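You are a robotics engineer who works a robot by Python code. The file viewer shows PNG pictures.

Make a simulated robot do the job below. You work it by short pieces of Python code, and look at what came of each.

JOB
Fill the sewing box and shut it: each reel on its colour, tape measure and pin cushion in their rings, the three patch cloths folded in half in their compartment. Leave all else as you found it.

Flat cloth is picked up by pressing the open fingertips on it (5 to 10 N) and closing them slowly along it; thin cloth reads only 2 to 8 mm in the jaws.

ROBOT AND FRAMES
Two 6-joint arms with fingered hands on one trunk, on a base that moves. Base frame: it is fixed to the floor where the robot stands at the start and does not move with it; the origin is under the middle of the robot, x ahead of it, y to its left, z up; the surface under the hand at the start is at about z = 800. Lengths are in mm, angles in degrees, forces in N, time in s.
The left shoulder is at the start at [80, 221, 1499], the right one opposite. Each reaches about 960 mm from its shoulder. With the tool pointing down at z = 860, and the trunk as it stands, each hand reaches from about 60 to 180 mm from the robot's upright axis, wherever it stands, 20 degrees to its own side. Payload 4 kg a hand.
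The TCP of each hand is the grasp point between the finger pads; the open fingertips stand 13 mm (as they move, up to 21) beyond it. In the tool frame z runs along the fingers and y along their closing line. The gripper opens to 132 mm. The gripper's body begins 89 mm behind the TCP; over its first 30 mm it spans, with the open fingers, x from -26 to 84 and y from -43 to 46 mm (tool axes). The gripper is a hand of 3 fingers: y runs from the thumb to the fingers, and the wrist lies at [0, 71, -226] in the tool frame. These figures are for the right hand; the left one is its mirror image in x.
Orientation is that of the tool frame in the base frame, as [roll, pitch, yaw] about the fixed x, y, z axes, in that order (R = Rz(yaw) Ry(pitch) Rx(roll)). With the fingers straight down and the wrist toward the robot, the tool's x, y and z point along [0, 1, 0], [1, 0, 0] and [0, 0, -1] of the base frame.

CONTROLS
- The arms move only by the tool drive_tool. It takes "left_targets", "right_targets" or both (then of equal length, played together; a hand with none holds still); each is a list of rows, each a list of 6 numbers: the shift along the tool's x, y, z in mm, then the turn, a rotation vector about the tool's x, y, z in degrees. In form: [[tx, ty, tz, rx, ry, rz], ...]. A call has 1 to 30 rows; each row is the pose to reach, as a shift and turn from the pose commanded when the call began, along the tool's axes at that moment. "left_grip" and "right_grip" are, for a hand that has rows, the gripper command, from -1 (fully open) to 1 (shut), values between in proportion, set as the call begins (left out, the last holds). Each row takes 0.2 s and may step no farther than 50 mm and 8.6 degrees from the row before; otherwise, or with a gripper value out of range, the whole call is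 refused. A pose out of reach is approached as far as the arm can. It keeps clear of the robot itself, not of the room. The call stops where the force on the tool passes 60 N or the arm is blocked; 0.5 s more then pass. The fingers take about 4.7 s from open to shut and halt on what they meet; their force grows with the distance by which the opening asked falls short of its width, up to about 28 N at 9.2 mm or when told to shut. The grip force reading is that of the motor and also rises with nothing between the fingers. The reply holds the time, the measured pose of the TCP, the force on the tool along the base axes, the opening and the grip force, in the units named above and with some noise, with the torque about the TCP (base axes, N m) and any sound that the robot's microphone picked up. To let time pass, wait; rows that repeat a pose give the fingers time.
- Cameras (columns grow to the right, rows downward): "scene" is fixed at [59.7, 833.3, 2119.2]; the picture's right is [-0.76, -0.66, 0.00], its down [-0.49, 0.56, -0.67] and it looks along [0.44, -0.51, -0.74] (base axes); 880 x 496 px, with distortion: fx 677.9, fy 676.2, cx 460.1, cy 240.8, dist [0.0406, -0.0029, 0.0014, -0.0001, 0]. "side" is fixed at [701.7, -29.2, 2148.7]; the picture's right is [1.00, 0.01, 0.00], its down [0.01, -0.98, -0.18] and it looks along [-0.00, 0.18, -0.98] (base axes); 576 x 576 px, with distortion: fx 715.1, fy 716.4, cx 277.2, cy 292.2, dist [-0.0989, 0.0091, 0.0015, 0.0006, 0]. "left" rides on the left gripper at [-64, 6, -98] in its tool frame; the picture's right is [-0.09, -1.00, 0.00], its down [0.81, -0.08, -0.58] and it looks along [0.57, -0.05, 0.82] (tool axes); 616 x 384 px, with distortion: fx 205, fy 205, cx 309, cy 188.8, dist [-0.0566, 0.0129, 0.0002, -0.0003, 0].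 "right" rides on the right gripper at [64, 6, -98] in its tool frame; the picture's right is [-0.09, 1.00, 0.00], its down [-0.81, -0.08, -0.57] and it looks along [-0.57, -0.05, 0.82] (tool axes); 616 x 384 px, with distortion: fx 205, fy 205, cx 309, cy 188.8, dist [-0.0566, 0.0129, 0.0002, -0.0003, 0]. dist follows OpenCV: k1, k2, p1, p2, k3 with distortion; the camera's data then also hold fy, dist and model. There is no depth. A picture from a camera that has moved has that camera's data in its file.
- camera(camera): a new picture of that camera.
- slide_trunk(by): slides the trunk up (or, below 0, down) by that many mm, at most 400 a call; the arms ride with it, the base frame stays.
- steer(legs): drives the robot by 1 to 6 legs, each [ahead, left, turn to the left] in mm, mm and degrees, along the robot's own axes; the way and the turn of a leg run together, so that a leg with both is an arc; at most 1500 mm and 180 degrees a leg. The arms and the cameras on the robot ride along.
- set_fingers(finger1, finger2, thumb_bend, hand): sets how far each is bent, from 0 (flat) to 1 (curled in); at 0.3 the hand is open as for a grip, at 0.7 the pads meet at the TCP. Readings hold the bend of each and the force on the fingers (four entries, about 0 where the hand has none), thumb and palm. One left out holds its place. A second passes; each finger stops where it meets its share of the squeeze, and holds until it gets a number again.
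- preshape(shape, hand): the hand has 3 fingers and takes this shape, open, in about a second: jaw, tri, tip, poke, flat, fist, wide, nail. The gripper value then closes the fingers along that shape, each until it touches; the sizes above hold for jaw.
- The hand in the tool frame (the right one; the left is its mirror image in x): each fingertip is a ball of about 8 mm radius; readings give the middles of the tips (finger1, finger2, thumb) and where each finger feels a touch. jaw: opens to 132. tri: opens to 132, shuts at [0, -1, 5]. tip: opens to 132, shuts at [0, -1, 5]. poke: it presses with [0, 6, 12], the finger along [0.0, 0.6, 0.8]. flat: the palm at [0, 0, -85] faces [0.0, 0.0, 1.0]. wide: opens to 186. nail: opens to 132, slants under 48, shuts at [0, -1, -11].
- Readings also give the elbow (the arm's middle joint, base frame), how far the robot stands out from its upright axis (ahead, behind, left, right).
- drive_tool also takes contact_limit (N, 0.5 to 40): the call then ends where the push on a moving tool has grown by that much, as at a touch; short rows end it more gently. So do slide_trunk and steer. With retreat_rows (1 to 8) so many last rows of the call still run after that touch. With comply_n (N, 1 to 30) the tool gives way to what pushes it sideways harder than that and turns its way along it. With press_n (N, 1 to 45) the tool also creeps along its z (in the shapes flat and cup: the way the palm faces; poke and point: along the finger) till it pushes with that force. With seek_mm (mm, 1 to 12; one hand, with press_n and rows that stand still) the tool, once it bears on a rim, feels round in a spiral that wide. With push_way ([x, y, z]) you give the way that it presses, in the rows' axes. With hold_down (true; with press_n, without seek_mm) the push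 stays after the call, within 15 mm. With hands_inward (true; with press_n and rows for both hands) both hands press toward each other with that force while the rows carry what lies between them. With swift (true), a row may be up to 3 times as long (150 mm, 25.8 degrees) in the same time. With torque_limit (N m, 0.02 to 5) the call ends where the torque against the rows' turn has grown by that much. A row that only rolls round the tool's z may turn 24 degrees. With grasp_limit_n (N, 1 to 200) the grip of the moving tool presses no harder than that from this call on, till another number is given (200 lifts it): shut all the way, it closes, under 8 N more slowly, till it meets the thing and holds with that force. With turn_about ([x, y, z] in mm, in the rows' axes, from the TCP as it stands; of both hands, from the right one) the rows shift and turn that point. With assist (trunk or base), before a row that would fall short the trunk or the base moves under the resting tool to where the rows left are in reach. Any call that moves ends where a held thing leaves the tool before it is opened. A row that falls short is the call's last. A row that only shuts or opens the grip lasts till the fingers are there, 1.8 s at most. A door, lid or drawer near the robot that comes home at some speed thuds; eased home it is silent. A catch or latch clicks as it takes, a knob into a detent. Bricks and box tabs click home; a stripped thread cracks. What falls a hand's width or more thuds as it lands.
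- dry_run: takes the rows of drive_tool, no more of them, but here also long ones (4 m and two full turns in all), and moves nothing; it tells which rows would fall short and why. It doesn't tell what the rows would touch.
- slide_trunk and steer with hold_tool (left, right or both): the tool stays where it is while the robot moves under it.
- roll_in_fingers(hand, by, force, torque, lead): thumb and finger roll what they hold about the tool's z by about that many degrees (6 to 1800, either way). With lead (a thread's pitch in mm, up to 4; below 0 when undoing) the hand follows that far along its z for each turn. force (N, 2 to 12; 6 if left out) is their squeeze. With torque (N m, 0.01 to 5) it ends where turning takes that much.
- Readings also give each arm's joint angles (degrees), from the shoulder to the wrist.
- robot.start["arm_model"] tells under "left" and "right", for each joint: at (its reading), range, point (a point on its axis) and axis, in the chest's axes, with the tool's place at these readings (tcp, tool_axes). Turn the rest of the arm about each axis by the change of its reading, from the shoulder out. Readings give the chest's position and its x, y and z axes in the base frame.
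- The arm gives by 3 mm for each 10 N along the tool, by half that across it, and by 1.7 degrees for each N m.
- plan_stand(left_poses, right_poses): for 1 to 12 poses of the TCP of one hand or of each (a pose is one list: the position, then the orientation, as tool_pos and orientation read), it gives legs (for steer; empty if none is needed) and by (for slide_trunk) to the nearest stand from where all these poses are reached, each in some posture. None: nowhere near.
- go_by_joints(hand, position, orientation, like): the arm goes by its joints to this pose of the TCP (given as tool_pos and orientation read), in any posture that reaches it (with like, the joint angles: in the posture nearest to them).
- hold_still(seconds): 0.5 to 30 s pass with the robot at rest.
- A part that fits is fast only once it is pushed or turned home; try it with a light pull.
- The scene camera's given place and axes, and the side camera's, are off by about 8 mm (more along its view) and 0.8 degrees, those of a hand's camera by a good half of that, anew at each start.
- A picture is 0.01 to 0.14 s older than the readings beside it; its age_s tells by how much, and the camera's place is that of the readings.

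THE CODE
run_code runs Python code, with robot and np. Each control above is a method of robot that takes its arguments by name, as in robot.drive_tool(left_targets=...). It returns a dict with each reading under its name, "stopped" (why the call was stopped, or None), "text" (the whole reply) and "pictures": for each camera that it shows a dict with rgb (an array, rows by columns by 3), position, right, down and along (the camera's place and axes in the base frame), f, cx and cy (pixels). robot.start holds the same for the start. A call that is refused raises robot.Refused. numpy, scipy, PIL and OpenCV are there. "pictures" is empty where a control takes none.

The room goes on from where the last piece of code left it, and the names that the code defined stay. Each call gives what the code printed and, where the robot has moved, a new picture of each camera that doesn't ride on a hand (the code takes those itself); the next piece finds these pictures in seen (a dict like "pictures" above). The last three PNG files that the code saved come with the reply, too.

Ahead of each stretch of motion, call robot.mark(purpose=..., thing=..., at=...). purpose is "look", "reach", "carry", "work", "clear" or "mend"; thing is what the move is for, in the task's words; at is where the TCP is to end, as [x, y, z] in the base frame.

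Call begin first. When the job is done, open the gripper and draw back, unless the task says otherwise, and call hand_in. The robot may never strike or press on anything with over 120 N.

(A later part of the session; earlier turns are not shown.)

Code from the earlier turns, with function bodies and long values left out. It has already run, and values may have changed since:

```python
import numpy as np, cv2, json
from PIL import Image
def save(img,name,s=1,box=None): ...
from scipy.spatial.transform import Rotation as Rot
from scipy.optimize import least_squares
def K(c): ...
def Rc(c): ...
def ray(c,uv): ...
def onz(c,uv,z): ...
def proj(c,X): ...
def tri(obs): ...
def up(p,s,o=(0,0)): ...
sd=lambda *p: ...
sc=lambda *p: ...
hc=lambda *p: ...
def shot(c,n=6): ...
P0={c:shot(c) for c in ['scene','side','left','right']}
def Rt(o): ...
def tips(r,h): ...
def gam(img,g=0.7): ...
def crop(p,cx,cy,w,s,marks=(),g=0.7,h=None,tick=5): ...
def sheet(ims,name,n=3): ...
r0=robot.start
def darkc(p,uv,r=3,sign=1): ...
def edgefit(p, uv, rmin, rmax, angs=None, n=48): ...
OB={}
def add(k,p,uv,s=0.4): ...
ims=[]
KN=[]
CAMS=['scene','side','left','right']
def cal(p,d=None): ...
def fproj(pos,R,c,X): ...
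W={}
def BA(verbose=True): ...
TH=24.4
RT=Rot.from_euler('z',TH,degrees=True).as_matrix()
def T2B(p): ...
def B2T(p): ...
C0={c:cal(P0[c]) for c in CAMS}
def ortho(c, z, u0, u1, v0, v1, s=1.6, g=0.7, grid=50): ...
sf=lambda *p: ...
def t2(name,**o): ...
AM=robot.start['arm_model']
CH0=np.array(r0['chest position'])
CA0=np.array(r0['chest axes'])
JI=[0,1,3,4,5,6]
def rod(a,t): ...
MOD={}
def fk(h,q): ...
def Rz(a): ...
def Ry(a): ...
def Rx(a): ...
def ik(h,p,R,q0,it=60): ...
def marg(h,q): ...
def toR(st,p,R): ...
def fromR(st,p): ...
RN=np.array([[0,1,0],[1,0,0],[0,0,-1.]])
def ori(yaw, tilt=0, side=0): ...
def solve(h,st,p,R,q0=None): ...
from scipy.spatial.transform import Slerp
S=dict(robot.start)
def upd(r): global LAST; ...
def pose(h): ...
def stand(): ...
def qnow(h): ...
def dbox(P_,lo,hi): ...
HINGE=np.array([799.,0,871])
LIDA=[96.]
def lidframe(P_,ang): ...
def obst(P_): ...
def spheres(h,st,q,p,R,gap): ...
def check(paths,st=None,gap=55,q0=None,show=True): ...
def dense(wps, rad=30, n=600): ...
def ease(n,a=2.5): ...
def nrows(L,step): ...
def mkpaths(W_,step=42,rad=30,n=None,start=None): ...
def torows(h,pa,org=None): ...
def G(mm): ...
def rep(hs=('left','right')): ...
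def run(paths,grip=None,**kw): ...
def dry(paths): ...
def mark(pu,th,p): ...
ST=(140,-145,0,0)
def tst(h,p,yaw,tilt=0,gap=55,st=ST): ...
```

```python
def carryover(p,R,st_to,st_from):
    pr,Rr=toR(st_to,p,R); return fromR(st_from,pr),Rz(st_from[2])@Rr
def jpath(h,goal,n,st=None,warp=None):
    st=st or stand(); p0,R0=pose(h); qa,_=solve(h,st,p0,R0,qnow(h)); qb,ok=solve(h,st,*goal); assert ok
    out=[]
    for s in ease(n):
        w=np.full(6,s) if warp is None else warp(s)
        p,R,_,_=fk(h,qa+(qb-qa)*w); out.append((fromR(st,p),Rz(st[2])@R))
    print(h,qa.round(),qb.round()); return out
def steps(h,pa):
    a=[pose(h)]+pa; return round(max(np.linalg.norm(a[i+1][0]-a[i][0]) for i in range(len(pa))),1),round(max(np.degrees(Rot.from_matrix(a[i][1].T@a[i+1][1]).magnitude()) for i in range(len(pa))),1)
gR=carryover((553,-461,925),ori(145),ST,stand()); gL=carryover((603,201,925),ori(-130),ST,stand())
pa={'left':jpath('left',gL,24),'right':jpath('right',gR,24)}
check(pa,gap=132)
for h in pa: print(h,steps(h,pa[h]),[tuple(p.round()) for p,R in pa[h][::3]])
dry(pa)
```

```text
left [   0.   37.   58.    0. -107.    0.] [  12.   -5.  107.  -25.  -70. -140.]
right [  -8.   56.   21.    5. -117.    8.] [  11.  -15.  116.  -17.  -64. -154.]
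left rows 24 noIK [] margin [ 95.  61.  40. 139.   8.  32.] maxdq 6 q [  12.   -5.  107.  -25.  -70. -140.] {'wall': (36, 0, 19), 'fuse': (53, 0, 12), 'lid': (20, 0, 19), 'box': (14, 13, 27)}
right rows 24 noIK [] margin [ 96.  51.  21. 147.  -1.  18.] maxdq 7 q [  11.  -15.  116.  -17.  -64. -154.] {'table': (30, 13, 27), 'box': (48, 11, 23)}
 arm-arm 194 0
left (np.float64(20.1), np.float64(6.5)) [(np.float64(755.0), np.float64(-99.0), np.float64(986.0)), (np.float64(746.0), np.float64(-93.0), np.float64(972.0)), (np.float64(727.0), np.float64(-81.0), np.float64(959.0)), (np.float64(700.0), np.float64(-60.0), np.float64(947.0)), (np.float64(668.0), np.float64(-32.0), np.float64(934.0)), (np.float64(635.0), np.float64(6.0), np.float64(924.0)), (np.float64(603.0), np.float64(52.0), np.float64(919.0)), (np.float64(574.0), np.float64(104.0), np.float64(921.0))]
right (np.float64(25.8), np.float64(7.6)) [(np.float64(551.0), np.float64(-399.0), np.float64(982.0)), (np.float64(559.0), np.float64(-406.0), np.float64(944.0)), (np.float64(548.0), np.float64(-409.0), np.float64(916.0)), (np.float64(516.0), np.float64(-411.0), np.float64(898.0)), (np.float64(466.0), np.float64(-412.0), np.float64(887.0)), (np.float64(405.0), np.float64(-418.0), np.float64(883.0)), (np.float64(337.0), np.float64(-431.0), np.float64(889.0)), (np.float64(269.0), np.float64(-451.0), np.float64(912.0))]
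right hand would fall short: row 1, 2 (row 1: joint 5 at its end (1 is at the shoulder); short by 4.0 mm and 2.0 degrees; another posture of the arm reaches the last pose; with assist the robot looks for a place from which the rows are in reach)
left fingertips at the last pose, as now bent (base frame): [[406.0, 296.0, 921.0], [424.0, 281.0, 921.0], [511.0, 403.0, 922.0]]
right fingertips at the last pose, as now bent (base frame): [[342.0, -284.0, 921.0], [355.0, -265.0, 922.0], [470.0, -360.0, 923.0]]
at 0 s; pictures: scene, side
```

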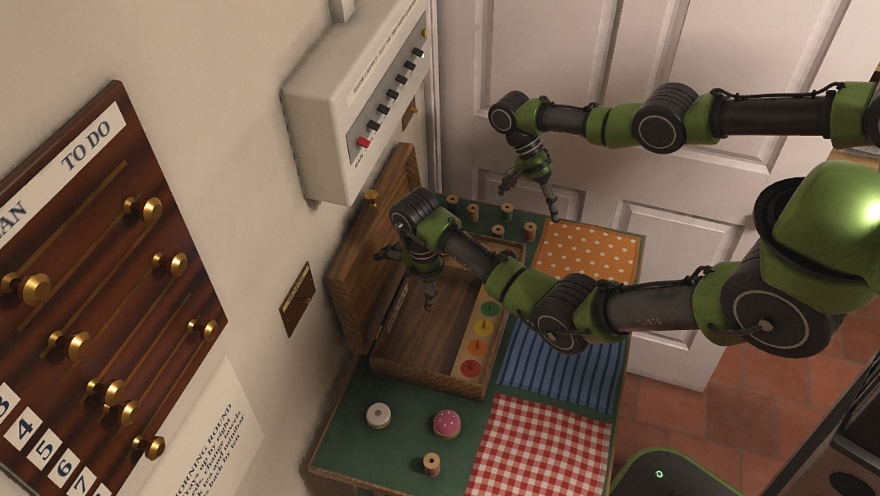

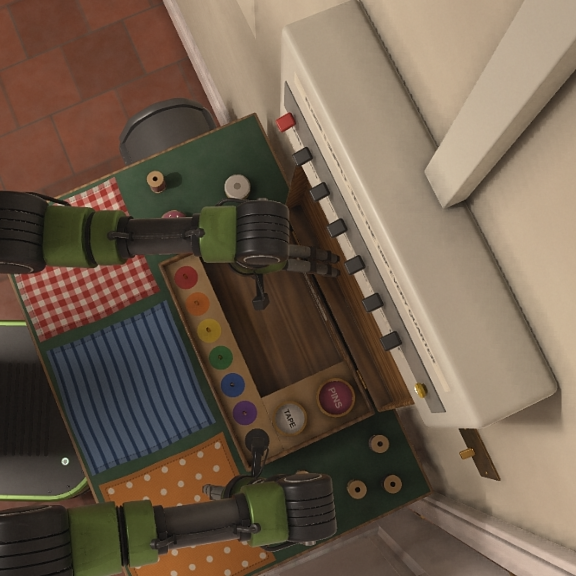

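```python
def raisez(pa,amp):
    n=len(pa); return [(p+[0,0,amp*np.sin(np.pi*s)],R) for (p,R),s in zip(pa,ease(n))]
wp=lambda s: np.array([s,s,s,s,min(1,s+0.05*(1-s)),s])
pa={'left':raisez(jpath('left',gL,24),30),'right':raisez(jpath('right',gR,24,warp=wp),45)}
check(pa,gap=110)
for h in pa: print(h,steps(h,pa[h]),[tuple(int(x) for x in p.round()) for p,R in pa[h][::3]])
t=robot.dry_run(**{h+'_targets':torows(h,p) for h,p in pa.items()})['text']; print(t)
if 'short' not in t.replace('would not fall short','').replace('no row falls short',''):
    mark('reach','red and orange reels',(553,-461,925))
    run(pa,grip={'left':G(56),'right':G(56)}); print(S['left_fingertips'],S['right_fingertips'])
```

```text
left [   0.   37.   58.    0. -107.    0.] [  12.   -5.  107.  -25.  -70. -140.]
right [  -8.   56.   21.    5. -117.    8.] [  11.  -15.  116.  -17.  -64. -154.]
left rows 24 noIK [] margin [ 95.  61.  40. 139.   8.  32.] maxdq 6 q [  12.   -5.  107.  -25.  -70. -140.] {'wall': (45, 0, 19), 'fuse': (52, 0, 12), 'lid': (28, 0, 19), 'box': (45, 14, 27)}
right rows 24 noIK [] margin [ 96.  51.  22. 147.   0.  18.] maxdq 7 q [  11.  -15.  116.  -17.  -64. -154.] {}
 arm-arm 193 0
left (np.float64(20.1), np.float64(6.5)) [(755, -99, 987), (746, -93, 985), (727, -81, 982), (700, -60, 975), (668, -32, 964), (635, 6, 950), (603, 52, 935), (574, 104, 926)]
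right (np.float64(24.4), np.float64(7.6)) [(561, -402, 981), (567, -409, 962), (555, -412, 950), (521, -413, 942), (471, -414, 932), (408, -419, 921), (339, -432, 914), (269, -451, 919)]
right hand would fall short: row 2 (row 2: joint 5 at its end (1 is at the shoulder); short by 3.0 mm and 4.0 degrees; another posture of the arm reaches the last pose; with assist the robot looks for a place from which the rows are in reach)
left fingertips at the last pose, as now bent (base frame): [[406.0, 296.0, 921.0], [424.0, 281.0, 921.0], [511.0, 403.0, 922.0]]
right fingertips at the last pose, as now bent (base frame): [[342.0, -284.0, 921.0], [355.0, -265.0, 922.0], [470.0, -360.0, 923.0]]
at 0 s; pictures: scene, side
```

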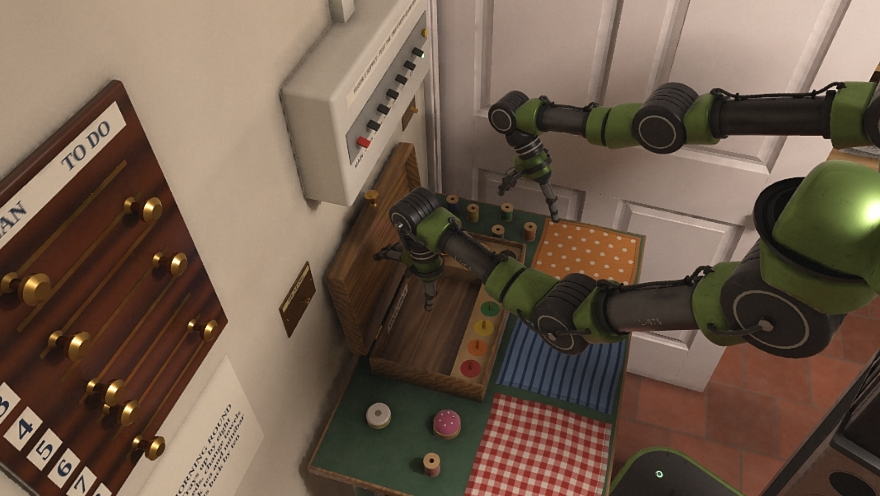

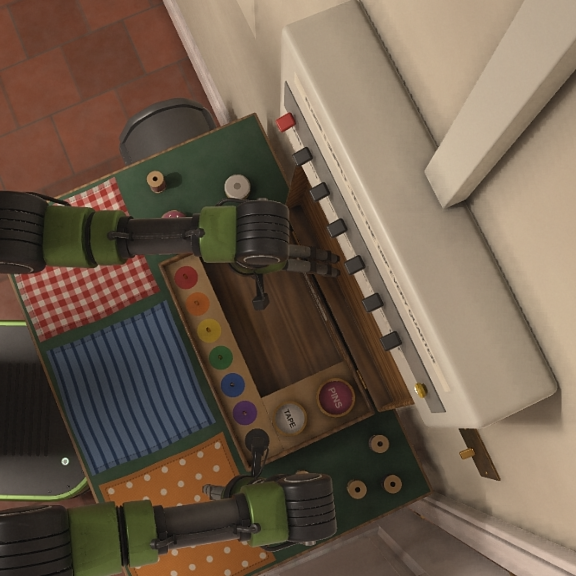

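```python
def drytxt(pa): return robot.dry_run(**{h+'_targets':torows(h,p) for h,p in pa.items()})['text']
for k in (0.06,0.1,0.14):
    wp=lambda s: np.array([s,s,s,s,s+k*min(1,s/0.04+.2)*(1-s),s])
    pa={'left':raisez(jpath('left',gL,24),30),'right':raisez(jpath('right',gR,24,warp=wp),35)}
    t=drytxt(pa); print(k,t)
    if 'would fall short' not in t: break
check(pa,gap=110)
for h in pa: print(h,steps(h,pa[h]),[tuple(int(x) for x in p.round()) for p,R in pa[h][::3]])
if 'would fall short' not in t:
    mark('reach','red and orange reels',(553,-461,925))
    run(pa,grip={'left':G(56),'right':G(56)}); print(S['left_fingertips'],S['right_fingertips'])
```

```text
left [   0.   37.   58.    0. -107.    0.] [  12.   -5.  107.  -25.  -70. -140.]
right [  -8.   56.   21.    5. -117.    8.] [  11.  -15.  116.  -17.  -64. -154.]
0.06 right hand would fall short: row 1 (row 1: joint 5 at its end (1 is at the shoulder); short by 3.0 mm and 3.0 degrees; another posture of the arm reaches the last pose; with assist the robot looks for a place from which the rows are in reach)
left fingertips at the last pose, as now bent (base frame): [[406.0, 296.0, 921.0], [424.0, 281.0, 921.0], [511.0, 403.0, 922.0]]
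right fingertips at the last pose, as now bent (base frame): [[342.0, -284.0, 921.0], [355.0, -265.0, 922.0], [470.0, -360.0, 923.0]]
left [   0.   37.   58.    0. -107.    0.] [  12.   -5.  107.  -25.  -70. -140.]
right [  -8.   56.   21.    5. -117.    8.] [  11.  -15.  116.  -17.  -64. -154.]
0.1 right hand would fall short: row 1 (row 1: joint 5 at its end (1 is at the shoulder); short by 3.0 mm and 3.0 degrees; another posture of the arm reaches the last pose; with assist the robot looks for a place from which the rows are in reach)
left fingertips at the last pose, as now bent (base frame): [[406.0, 296.0, 921.0], [424.0, 281.0, 921.0], [511.0, 403.0, 922.0]]
right fingertips at the last pose, as now bent (base frame): [[342.0, -284.0, 921.0], [355.0, -265.0, 922.0], [470.0, -360.0, 923.0]]
left [   0.   37.   58.    0. -107.    0.] [  12.   -5.  107.  -25.  -70. -140.]
right [  -8.   56.   21.    5. -117.    8.] [  11.  -15.  116.  -17.  -64. -154.]
0.14 every row is in reach
left fingertips at the last pose, as now bent (base frame): [[406.0, 296.0, 921.0], [424.0, 281.0, 921.0], [511.0, 403.0, 922.0]]
right fingertips at the last pose, as now bent (base frame): [[342.0, -284.0, 921.0], [355.0, -265.0, 922.0], [470.0, -360.0, 923.0]]
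left rows 24 noIK [] margin [ 95.  61.  40. 139.   8.  32.] maxdq 6 q [  12.   -5.  107.  -25.  -70. -140.] {'wall': (45, 0, 19), 'fuse': (52, 0, 12), 'lid': (28, 0, 19), 'box': (45, 14, 27)}
right rows 24 noIK [] margin [ 96.  51.  22. 147.   2.  18.] maxdq 7 q [  11.  -15.  116.  -17.  -64. -154.] {'box': (58, 4, 27)}
 arm-arm 192 0
left (np.float64(20.1), np.float64(6.5)) [(755, -99, 987), (746, -93, 985), (727, -81, 982), (700, -60, 975), (668, -32, 964), (635, 6, 950), (603, 52, 935), (574, 104, 926)]
right (np.float64(25.2), np.float64(7.5)) [(566, -404, 979), (583, -415, 956), (568, -418, 943), (531, -418, 934), (478, -418, 924), (413, -422, 914), (342, -433, 909), (270, -451, 917)]
t 6.0 stopped: None {}
  left [564.7 123.  925.9] yaw -154.3 z [ 0.001 -0.002 -1.   ] F [-0.1 -3.2 -0.7] gap 55.8 gf 0.0 [0.0, 0.1, 0.1, 0.0, 0.0, 0.0] q [  12.   -6.  107.  -25.  -70. -140.]
  right [ 242.1 -457.7  926. ] yaw 120.6 z [-0.  0. -1.] F [-0.6  0.6 -4.4] gap 54.2 gf 0.1 [0.0, 0.0, 0.1, 0.1, 0.0, 0.0] q [  12.  -16.  116.  -16.  -64. -154.]
[[-11.8, 36.1, 4.7], [11.4, 35.9, 5.3], [-0.3, -36.2, 4.4]] [[12.1, 35.1, 6.1], [-12.1, 35.1, 5.9], [0.1, -36.9, 4.0]]
at 6 s; pictures: scene, side
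```

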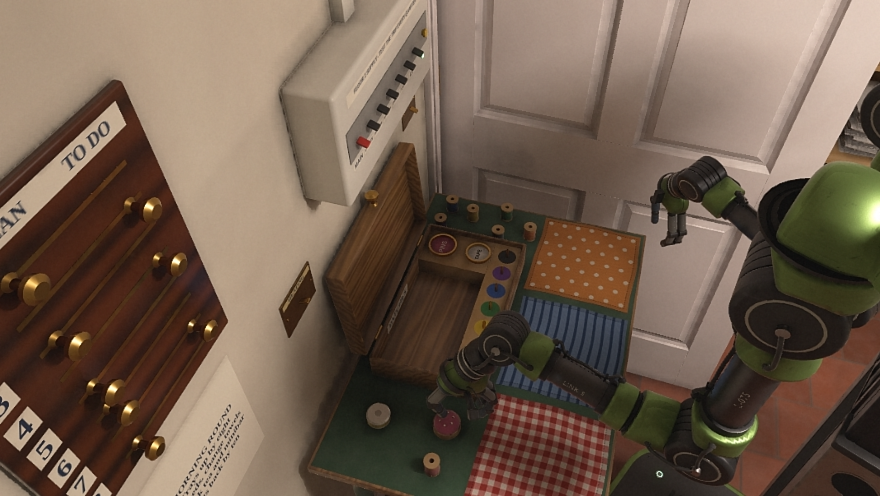

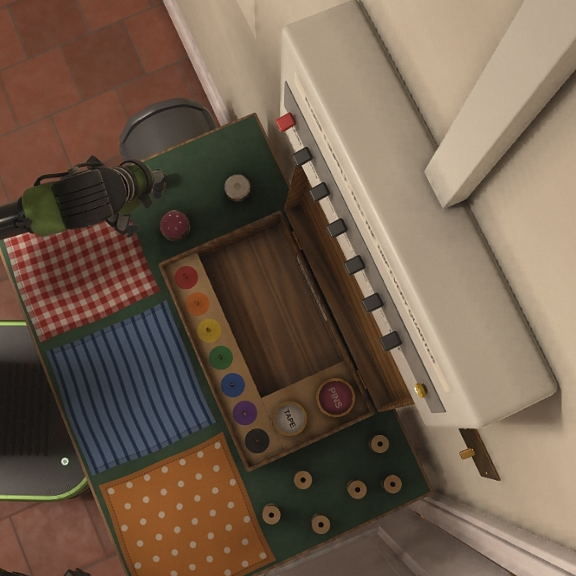

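```python
P1={c:shot(c) for c in CAMS}; r1=dict(S)
save(gam(P1['left']['rgb']),'left.png',2); save(gam(P1['right']['rgb']),'right.png',2); save(gam(P1['scene']['rgb']),'scene.png',5,(310,130,600,490))
```

```text
at 6 s; pictures: left.png, right.png, scene.png
```

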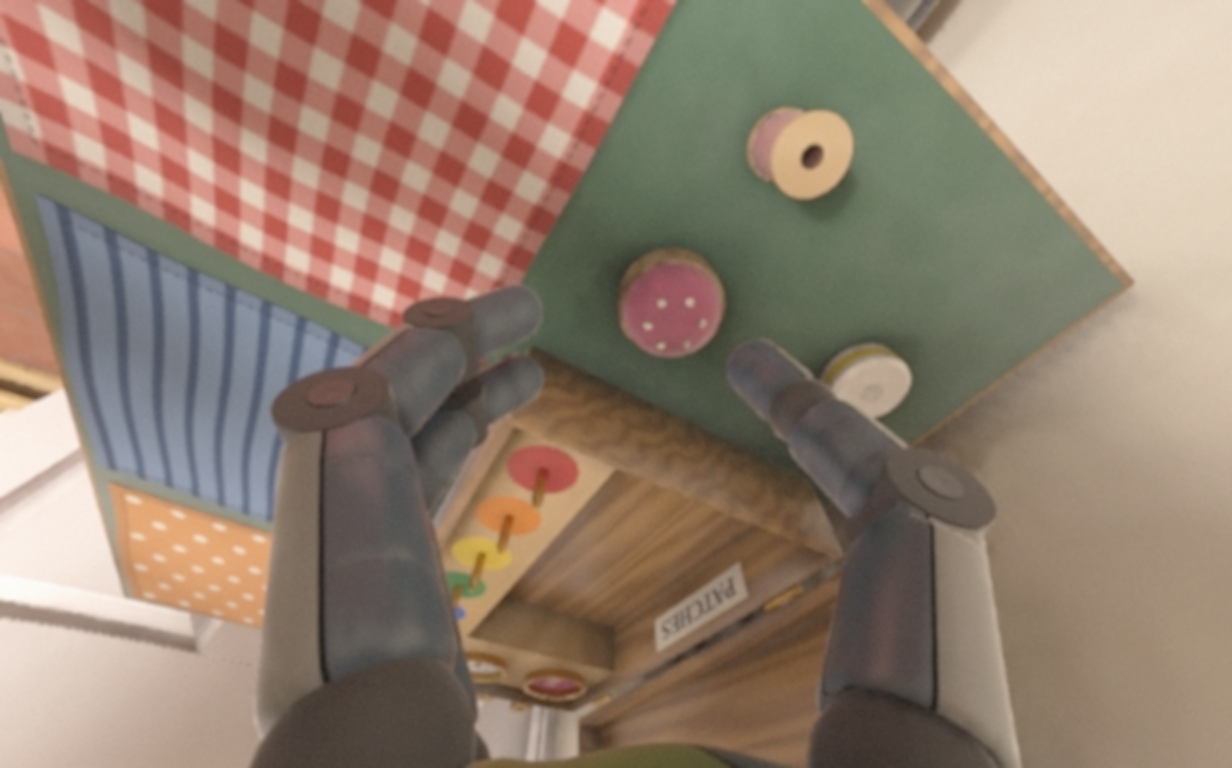

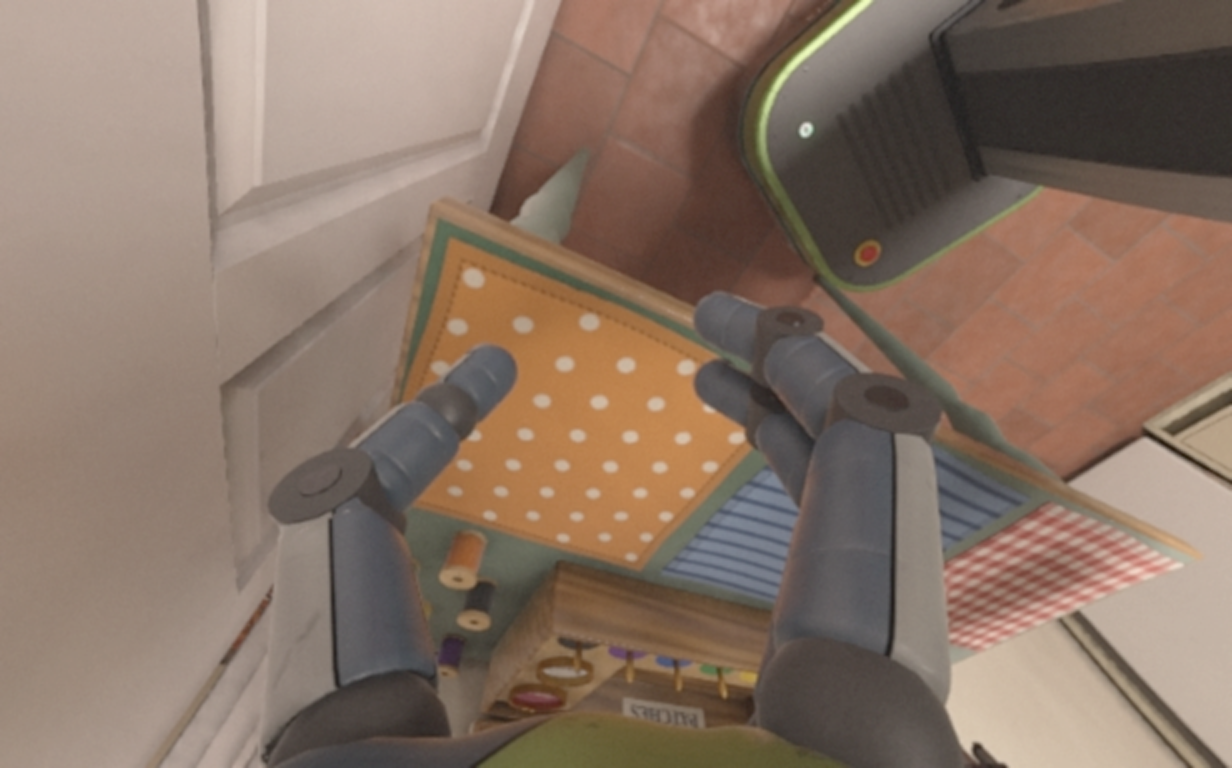

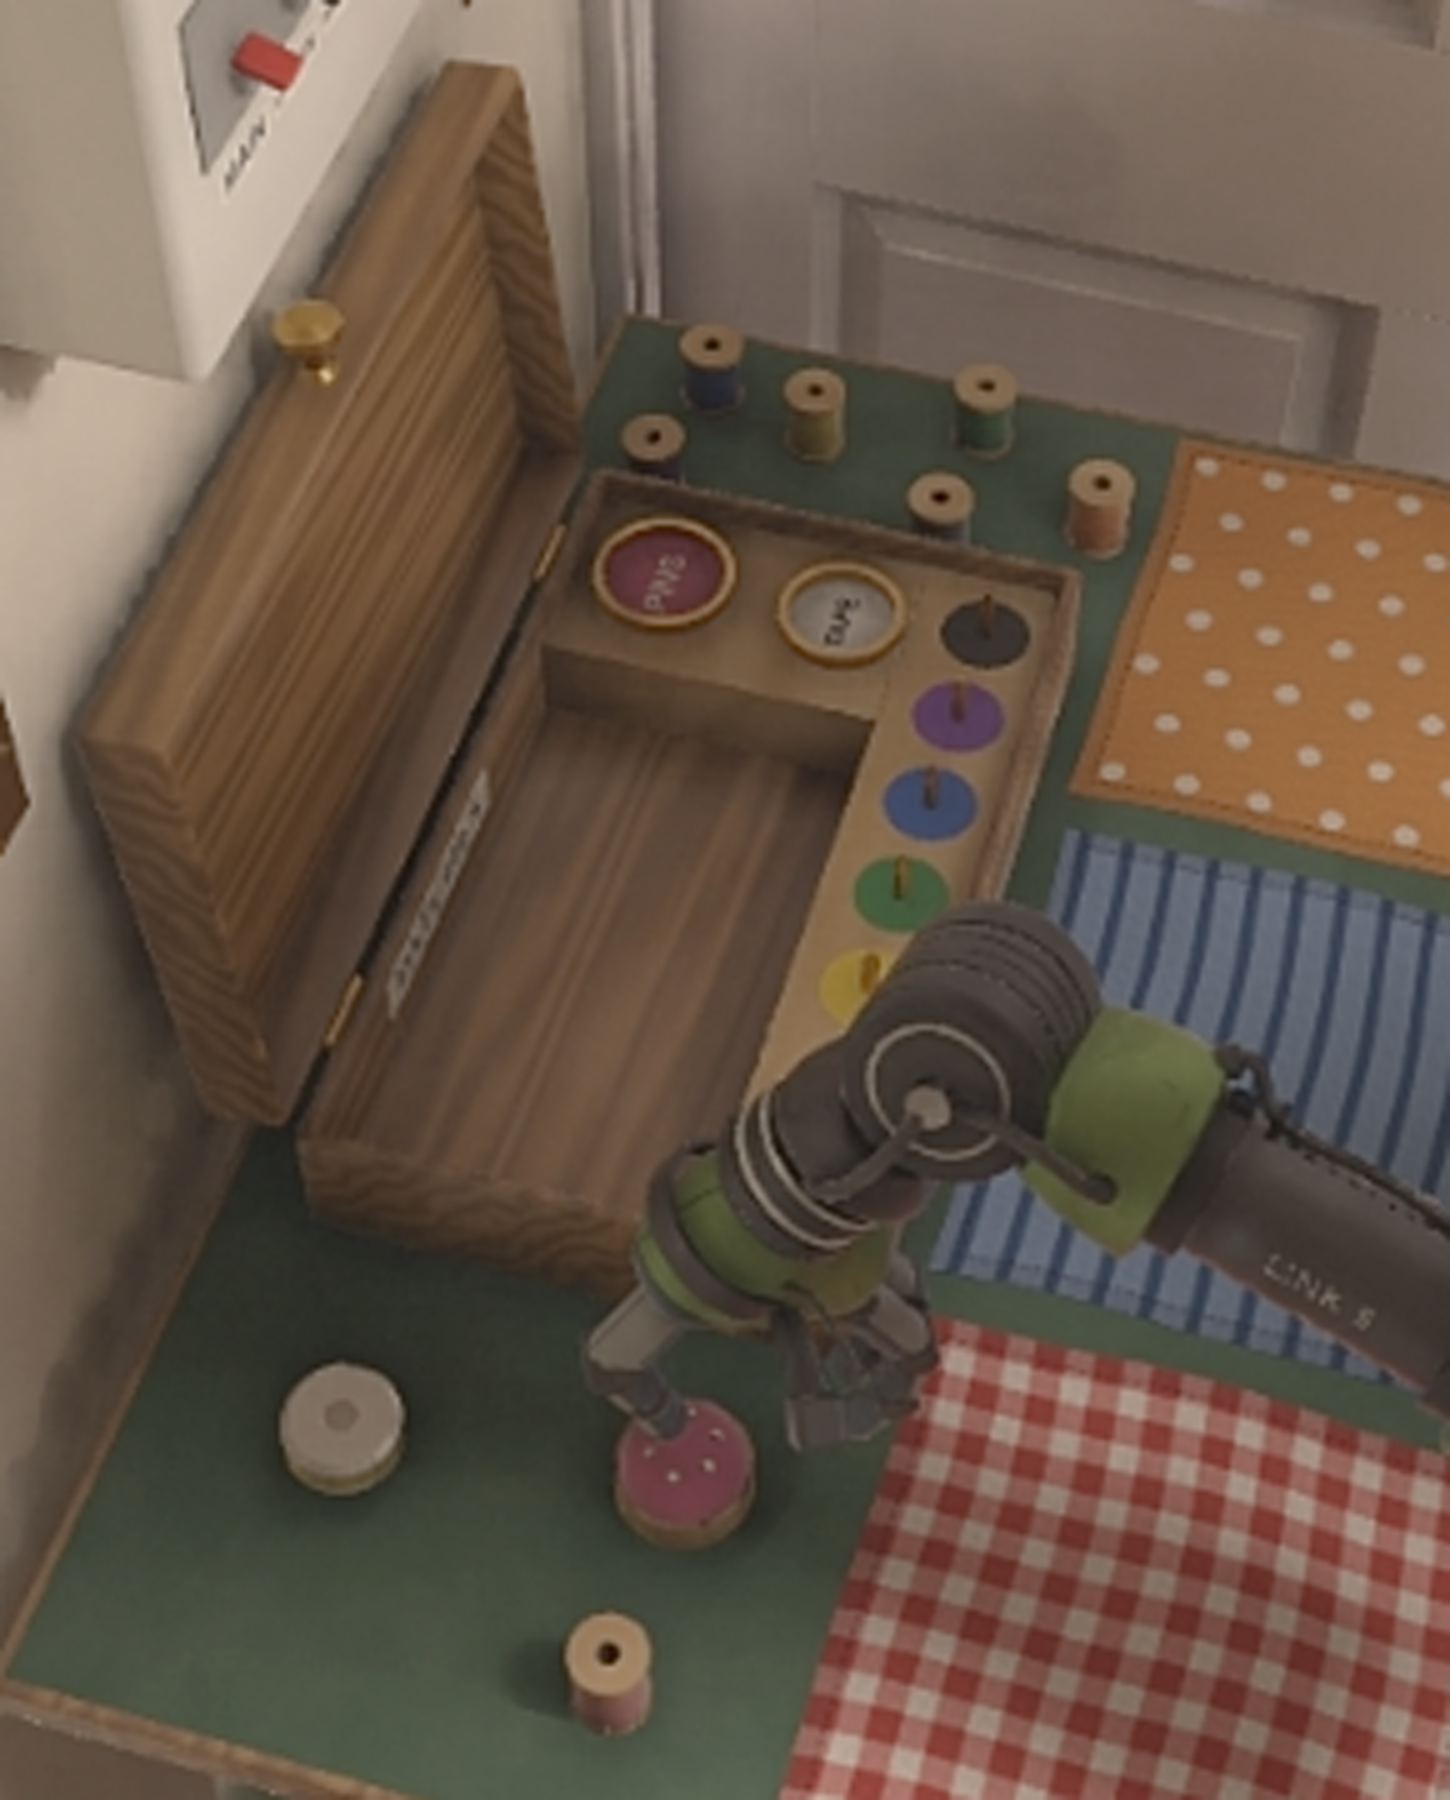

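```python
C1={c:cal(P1[c]) for c in CAMS}
X,e=tri([(C1['side'],sd(163,1153)),(C1['scene'],sf(1318,947)),(C1['right'],hc(806,130))]); print('light',X.round(),e)
for p in[(935,38),(985,176)]: print('column',onz(C1['right'],hc(*p),X[2]).round())
for p in[(585,152),(820,280)]: print('leg',B2T(onz(C1['right'],hc(*p),0)).round())
# front edge of column higher up: ray of far end of its near-left edge
for p in[(1230,220)]:
    o=C1['right']['position']; d=ray(C1['right'],hc(*p)); print('col edge',[ (o+d*t).round() for t in(400,500,600)])
def autoadd(k,p,r,sign=1,s=0.35,show=None):
    uv=proj(cal(p),W[k]); u2=darkc(p,uv,r,sign); add(k,p,u2,s); print(k,p['name'],np.round(u2,1),np.round(np.array(u2)-uv,1))
    if show is not None: show.append(crop(p,*u2,40,5,[u2]))
sh=[]
for k in['grn_reel','org_reel','blk_reel']: autoadd(k,P1['side'],4,show=sh)
autoadd('pur_reel',P1['scene'],3.3,show=sh); autoadd('o1',P1['scene'],3.5,-1,show=sh)
autoadd('red_reel',P1['left'],8,show=sh); autoadd('tape',P1['left'],8,s=.7,show=sh)
for k in['o6']: autoadd(k,P1['right'],8,-1,show=sh)
for k in['o3','o1']: autoadd(k,P1['right'],4,-1,show=sh)
for k in['org_reel','blk_reel']: autoadd(k,P1['right'],3,1,s=.6,show=sh)
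OB['d_blk']=[OB['d_blk'][0]]
for k,c,a,b in[('d_blk','side',8,14.5),('d_blk','scene',5,11),('d_pur','scene',5,11),('d_blu','scene',5,11)]:
    uv=proj(C1[c],W[k]); cc,ab,E=edgefit(P1[c],uv,a,b); add(k,P1[c],cc,.3); print(k,c,np.round(cc-uv,1),np.round(ab,1)); sh.append(crop(P1[c],*cc,40,5,[cc]))
add('tab_BL',P1['left'],hc(1134,283),1.0); add('tab_FR',P1['right'],hc(431,203),1.5); add('blu_c2',P1['left'],hc(36,194),1.0); add('org_c2',P1['left'],hc(110,485),1.0)
for c,h,uvs in[('left','left',[(259.5,155),(260.5,189.5),(375,184)]),('right','right',[(359.5,159),(358.5,192),(246.5,185)])]:
    T=tips(r1,h); uv=proj(C1[c],T); print(h,uv.round(1))
    sh+= [crop(P1[c],*uvs[i],40,5,[(*uv[i],8*205/np.linalg.norm(T[i]-C1[c]['position'])),uvs[i]]) for i in range(3)]
sheet(sh,'a.png',8)
BA()
```

```text
light [ 150. -135.  257.] [array([0.2, 0.4]), array([0.2, 0.2]), array([0.1, 0.3])]
column [ -60. -124.  257.]
column [-71. 132. 257.]
leg [ 301. -505.    0.]
leg [308. 175.   0.]
col edge [array([ 140., -116.,  810.]), array([ 84., -53., 755.]), array([ 29.,  10., 700.])]
grn_reel side [320.5 524.2] [ 0. -0.]
org_reel side [271.  514.7] [0.1 0.1]
blk_reel side [302.6 479.5] [ 0.1 -0.1]
pur_reel scene [440.3 216.9] [-0.   0.1]
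o1 scene [532.1 283.9] [-0.2  0.1]
red_reel left [405.3  77.6] [0.9 1.9]
tape left [435.7 195.6] [0.4 0.8]
o6 right [236.3 138.6] [-0.6 -0.4]
o3 right [212.2 248.3] [7.5 2.1]
o1 right [315.1 277.9] [-0.3 -0.5]
org_reel right [228.5 289.3] [-0.1 -0.1]
blk_reel right [236.6 310.6] [-0.  -0.4]
d_blk side [-0.1  0. ] [24.5 24.8]
d_blk scene [-0.   0.1] [13.6 17.8]
d_pur scene [-0.1 -0.1] [14.1 18.3]
d_blu scene [-0.1  0. ] [14.7 18.7]
left [[255.8 154.2]
 [258.3 187. ]
 [374.9 181.3]]
right [[358.1 157.7]
 [356.4 191.1]
 [243.2 185.5]]
scene [ 4.61  2.38 17.15  0.15 -0.32 -0.14] [3.19 3.45 2.26 0.12 0.11 0.09]
side [ 1.77 -0.24 -1.34 -0.   -0.09 -0.22] [3.81 3.34 1.5  0.14 0.17 0.06]
left [-4.77 -0.55 -2.31  0.2   0.09 -0.12] [0.7  0.79 0.76 0.18 0.11 0.12]
right [ 4.34 -1.81 -7.33  0.08 -0.13  0.08] [0.67 0.69 0.75 0.12 0.12 0.09]
disc [601.58  86.69 857.68  24.35  53.95] [0.37 0.37 0.97 0.1  0.1 ] cost 55.99657162328105 259
 res o3 right [-6.9 -0.9]
at 6 s; pictures: a.png
```

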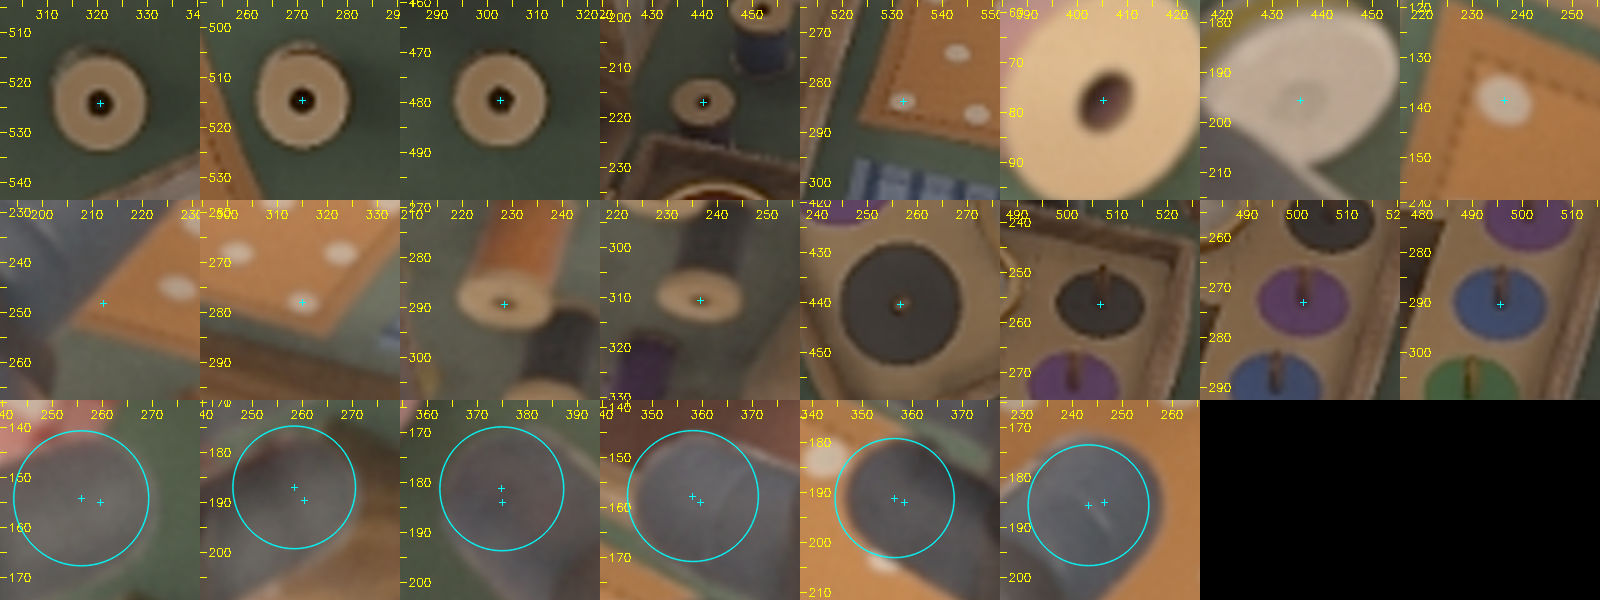

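```python
OB['o3']=[o for o in OB['o3'] if o[0] is not P1['right']]
for h,uvs in[('left',[(258,155),(259.5,189),(375,183.5)]),('right',[(359,158.5),(357.5,191.5),(246,185)])]:
    T=tips(r1,h)
    for i in range(3): KN.append((P1[h],T[i],uvs[i],2.))
BA()
st=stand(); th=-st[2]; d=Rz(-st[2])@np.array([ST[0]-st[0],ST[1]-st[1],0]); leg=Rz(-th/2)@d/(2*np.sin(np.radians(th/2))/np.radians(th)); print(st,leg,th)
mark('reach','red and orange reels',(603,201,925))
upd(robot.steer(legs=[[float(leg[0]),float(leg[1]),float(th)]])); rep(); print(stand(),S['stands out'])
```

```text
scene [ 5.78  2.48 16.02  0.14 -0.28 -0.15] [3.21 3.42 2.21 0.12 0.11 0.09]
side [ 1.22 -1.86 -2.56  0.07 -0.12 -0.19] [3.76 3.34 1.45 0.14 0.16 0.06]
left [-5.06 -0.92 -2.37  0.22  0.06 -0.12] [0.59 0.68 0.69 0.17 0.1  0.12]
right [ 3.88 -1.62 -7.04  0.07 -0.23  0.07] [0.61 0.57 0.7  0.1  0.11 0.08]
disc [601.48  86.57 857.4   24.37  54.  ] [0.35 0.36 0.93 0.1  0.1 ] cost 23.717270164700903 269
(np.float64(0.7200994485292322), np.float64(-0.10703636871594382), -24.5, np.float64(0.0)) [ 168.12969293 -112.90000324    0.        ] 24.5
t 8.5 stopped: None {}
  left [599.3 201.2 926.2] yaw -129.6 z [ 0.003 -0.002 -1.   ] F [ 1.  -2.7 -0.9] gap 55.8 gf 0.0 [0.1, 0.0, 0.1, 0.0, 0.0, 0.0] q [  12.   -6.  107.  -25.  -70. -140.]
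  right [ 547.9 -461.3  926.6] yaw 145.2 z [ 0.001  0.001 -1.   ] F [-1.7  0.2 -4.5] gap 54.2 gf 0.1 [0.1, 0.1, 0.0, 0.0, 0.1, 0.0] q [  12.  -16.  117.  -16.  -64. -154.]
(np.float64(141.84710466634425), np.float64(-145.05329674907486), 0.6000000000000014, np.float64(0.0)) [520.0, 290.0, 410.0, 390.0]
at 9 s; pictures: scene, side
```

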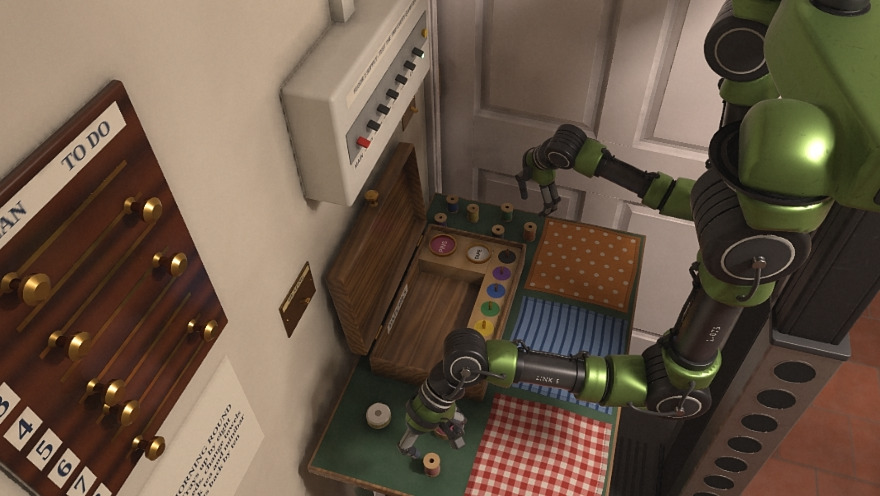

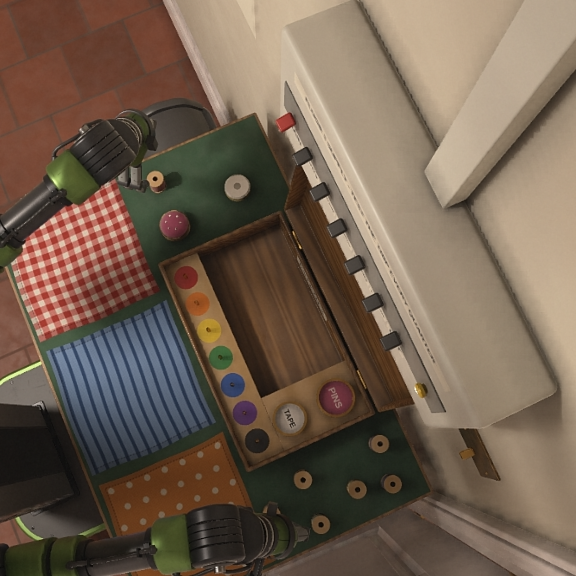

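```python
P2={c:shot(c) for c in ['left','right']}; r2=dict(S)
def overlay(p,name,keys=None,s=2,extra=()):
    c=cal(p); im=cv2.resize(gam(p['rgb']),None,fx=s,fy=s,interpolation=cv2.INTER_CUBIC)
    L=[(k,W[k]) for k in (keys or W) if k!='disc']+list(extra)
    for k,X in L:
        Y=Rc(c)@(X-c['position'])
        if Y[2]<20 or np.hypot(Y[0],Y[1])/Y[2]>2.2: continue
        uv=(proj(c,X)+.5)*s-.5; cv2.drawMarker(im,(int(round(uv[0])),int(round(uv[1]))),(0,255,255),cv2.MARKER_CROSS,7,1)
    Image.fromarray(im).save(name)
overlay(P2['left'],'left.png'); overlay(P2['right'],'right.png')
```

```text
at 9 s; pictures: left.png, right.png
```

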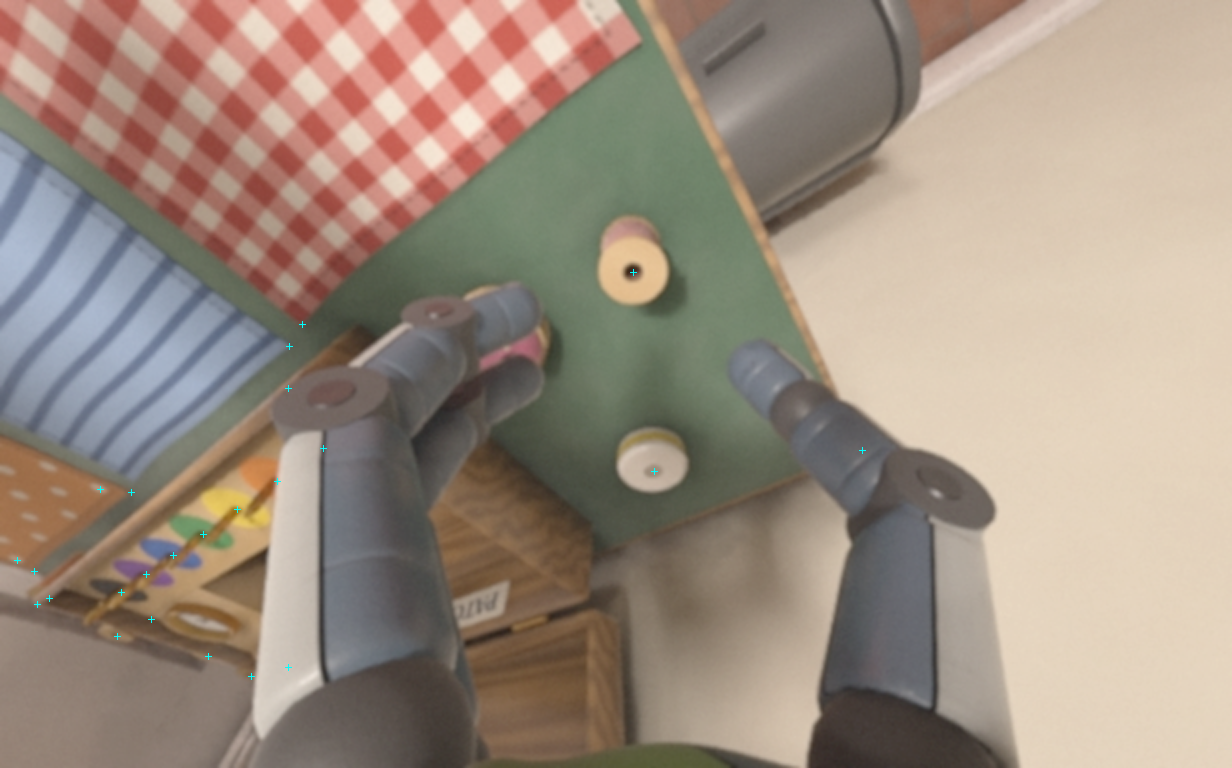

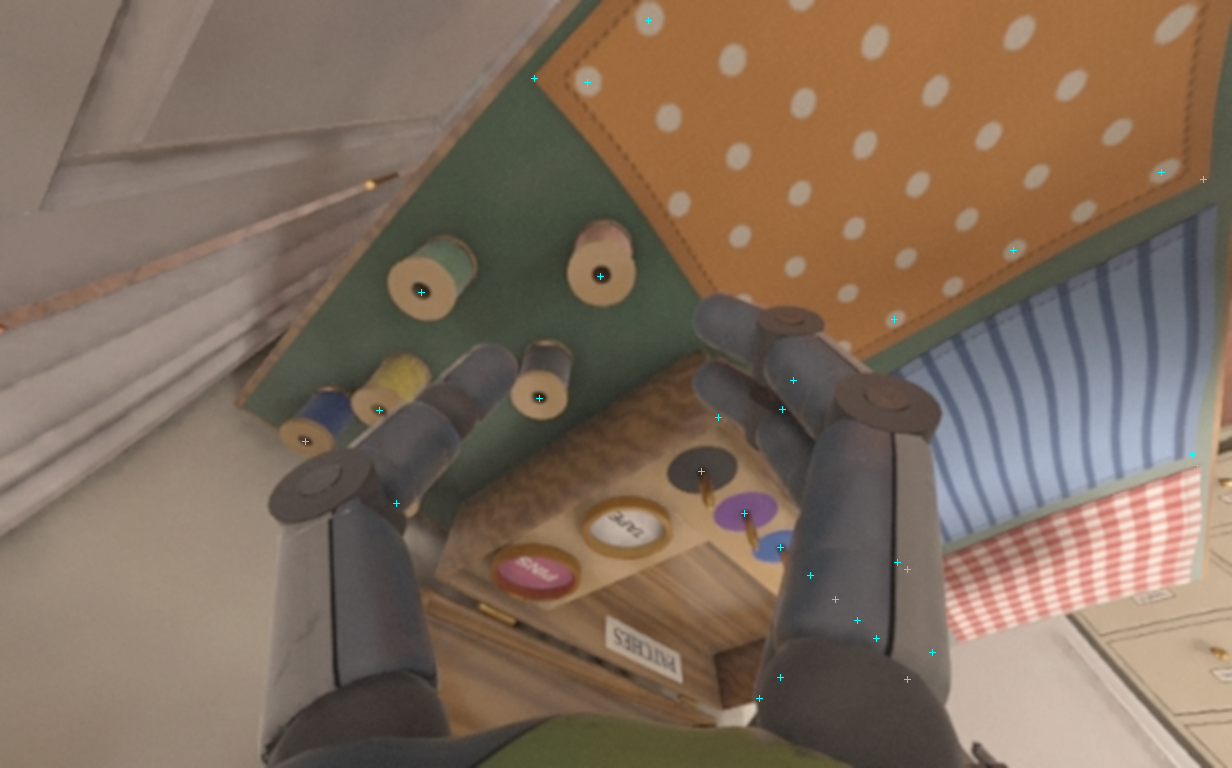

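```python
sh=[]
autoadd('red_reel',P2['left'],7,show=sh); autoadd('tape',P2['left'],5.5,s=.6,show=sh)
for k,r in[('org_reel',7),('grn_reel',7),('blk_reel',5.5),('yel_reel',4.5),('blue_reel',4)]: autoadd(k,P2['right'],r,show=sh)
for k,r in[('o3',10),('o7',10),('o4',7),('o5',7),('o2',9)]: autoadd(k,P2['right'],r,-1,s=.5,show=sh)
BA()
def circ(c,r,n=72): a=np.linspace(0,2*np.pi,n,endpoint=False); return np.array(c)+np.stack([r*np.cos(a),r*np.sin(a),0*a],1)
def circfit(ps,cT,r,fixz=False,win=2.0,angs=None,pol=0,iters=3):
    # horizontal circle (table axes) from colour edges in one or more pictures
    x=np.array([*cT,r],float); cs=[cal(p) for p in ps]; ims=[cv2.GaussianBlur(p['rgb'].astype(np.float32),(0,0),0.5) for p in ps]
    for it in range(iters):
        E=[]
        for j,(c,im) in enumerate(zip(cs,ims)):
            A=np.radians(np.arange(0,360,6) if angs is None or angs[j] is None else angs[j])
            for a in A:
                rs=x[3]+np.linspace(-win,win,41); X=x[:3]+np.outer(rs,[np.cos(a),np.sin(a),0]); uv=proj(c,T2B(X)).astype(np.float32)
                s=cv2.remap(im,uv[None,:,0],uv[None,:,1],cv2.INTER_CUBIC)[0]; d=s[4:]-s[:-4]
                d=np.linalg.norm(d,axis=1) if pol==0 else pol*d.sum(1)
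                i=d.argmax()
                if 0<i<len(d)-1: E.append((j,B2T(ray(c,uv[i+2]))))
        O=np.array([B2T(cs[j]['position']) for j,_ in E]); D=np.array([d for _,d in E])
        def f(y):
            z=cT[2] if fixz else y[2]; Q=O+D*((z-O[:,2])/D[:,2])[:,None]; return np.r_[np.hypot(Q[:,0]-y[0],Q[:,1]-y[1])-y[3],(y[2]-z)]
        o=least_squares(f,x,loss='cauchy',f_scale=.3); x=o.x
    return x,float(np.median(np.abs(o.fun))),len(E)
def ccrop(p,cT,w,s,circs=(),pts_=()):
    c=cal(p); uv=proj(c,T2B(cT)); im=crop(p,*uv,w,s); x0=int(round(uv[0]-w/2));y0=int(round(uv[1]-w/2))
    for cc,r in circs:
        for q in (proj(c,T2B(circ(cc,r,40)))-[x0,y0]+.5)*s-.5: cv2.circle(im,(int(round(q[0])),int(round(q[1]))),1,(0,255,255),-1)
    for X in pts_:
        q=(proj(c,T2B(X))-[x0,y0]+.5)*s-.5; cv2.drawMarker(im,(int(round(q[0])),int(round(q[1]))),(0,255,0),cv2.MARKER_CROSS,7,1)
    return im
WT=lambda k:B2T(W[k])
for k in W:
    if k.endswith('reel') or k[:2]=='d_' or k in('tape','tab_BL','o3'): print(k,WT(k).round(1))
print('reel',circfit([P2['left'],P1['left']],WT('red_reel'),16.3)); print('hole',circfit([P2['left'],P1['left']],WT('red_reel'),4.4,True,1.5))
print('reelO',circfit([P2['right']],WT('org_reel'),16.3,True))
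print('tape',circfit([P2['left'],P1['side'],P1['scene'],P0['left']],WT('tape'),25))
print('disc',circfit([P2['right']],WT('d_blk'),22,True),circfit([P2['right']],WT('d_pur'),22,True))
dk=WT('d_blk'); dp=WT('d_pur'); tp=WT('tape'); rr=WT('red_reel')
ims=[ccrop(P2['right'],dp,80,6,[(dk,22),(dp,22)],[dk+[0,0,z] for z in(0,10,20,25)]+[dp+[0,0,z] for z in(0,10,20,25)]),
 ccrop(P2['right'],(698,-320,862),120,4,[((653,-320,867),27),((653,-320,867),31),((743,-320,867),31),((743,-320,867),35)]),
 ccrop(P2['left'],tp,60,8,[(tp,25),((tp[0],tp[1],800),25)]),
 ccrop(P2['left'],rr,80,6,[(rr,16.3),((rr[0],rr[1],800),16.3)]),
 ccrop(P1['left'],(599,107,820),80,6,[((599,107,800),28),((599,107,815),28)]),
 ccrop(P0['left'],(599,107,820),80,6,[((599,107,800),28),((599,107,815),28)])]
sheet(ims,'a.png',3)
```

```text
red_reel left [315.7 135.3] [-0.5 -0.4]
tape left [326.3 235.1] [-0.4  0. ]
org_reel right [300.3 136.9] [ 0.4 -0.7]
grn_reel right [210.3 144.8] [ 0.2 -0.7]
blk_reel right [269.4 198.2] [ 0.4 -0.4]
yel_reel right [189.6 204.8] [ 0.4 -0.1]
blue_reel right [152.4 219.9] [-0.  -0.3]
o3 right [293.7  40.2] [ 0.2 -0.6]
Traceback (most recent call last):
  File "code18", line 5, in <module>
    for k,r in[('o3',10),('o7',10),('o4',7),('o5',7),('o2',9)]: autoadd(k,P2['right'],r,-1,s=.5,show=sh)
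                                                                ~~~~~~~^^^^^^^^^^^^^^^^^^^^^^^^^^^^^^^^^
  File "code15", line 10, in autoadd
    uv=proj(cal(p),W[k]); u2=darkc(p,uv,r,sign); add(k,p,u2,s); print(k,p['name'],np.round(u2,1),np.round(np.array(u2)-uv,1))
                             ~~~~~^^^^^^^^^^^^^
  File "code6", line 10, in darkc
    bg=np.percentile(w[m],75); lo=w[m].min()
                     ~^^^
IndexError: boolean index did not match indexed array along axis 0; size of axis is 0 but size of corresponding boolean axis is 23
at 9 s; pictures: none, as the robot has not moved
```

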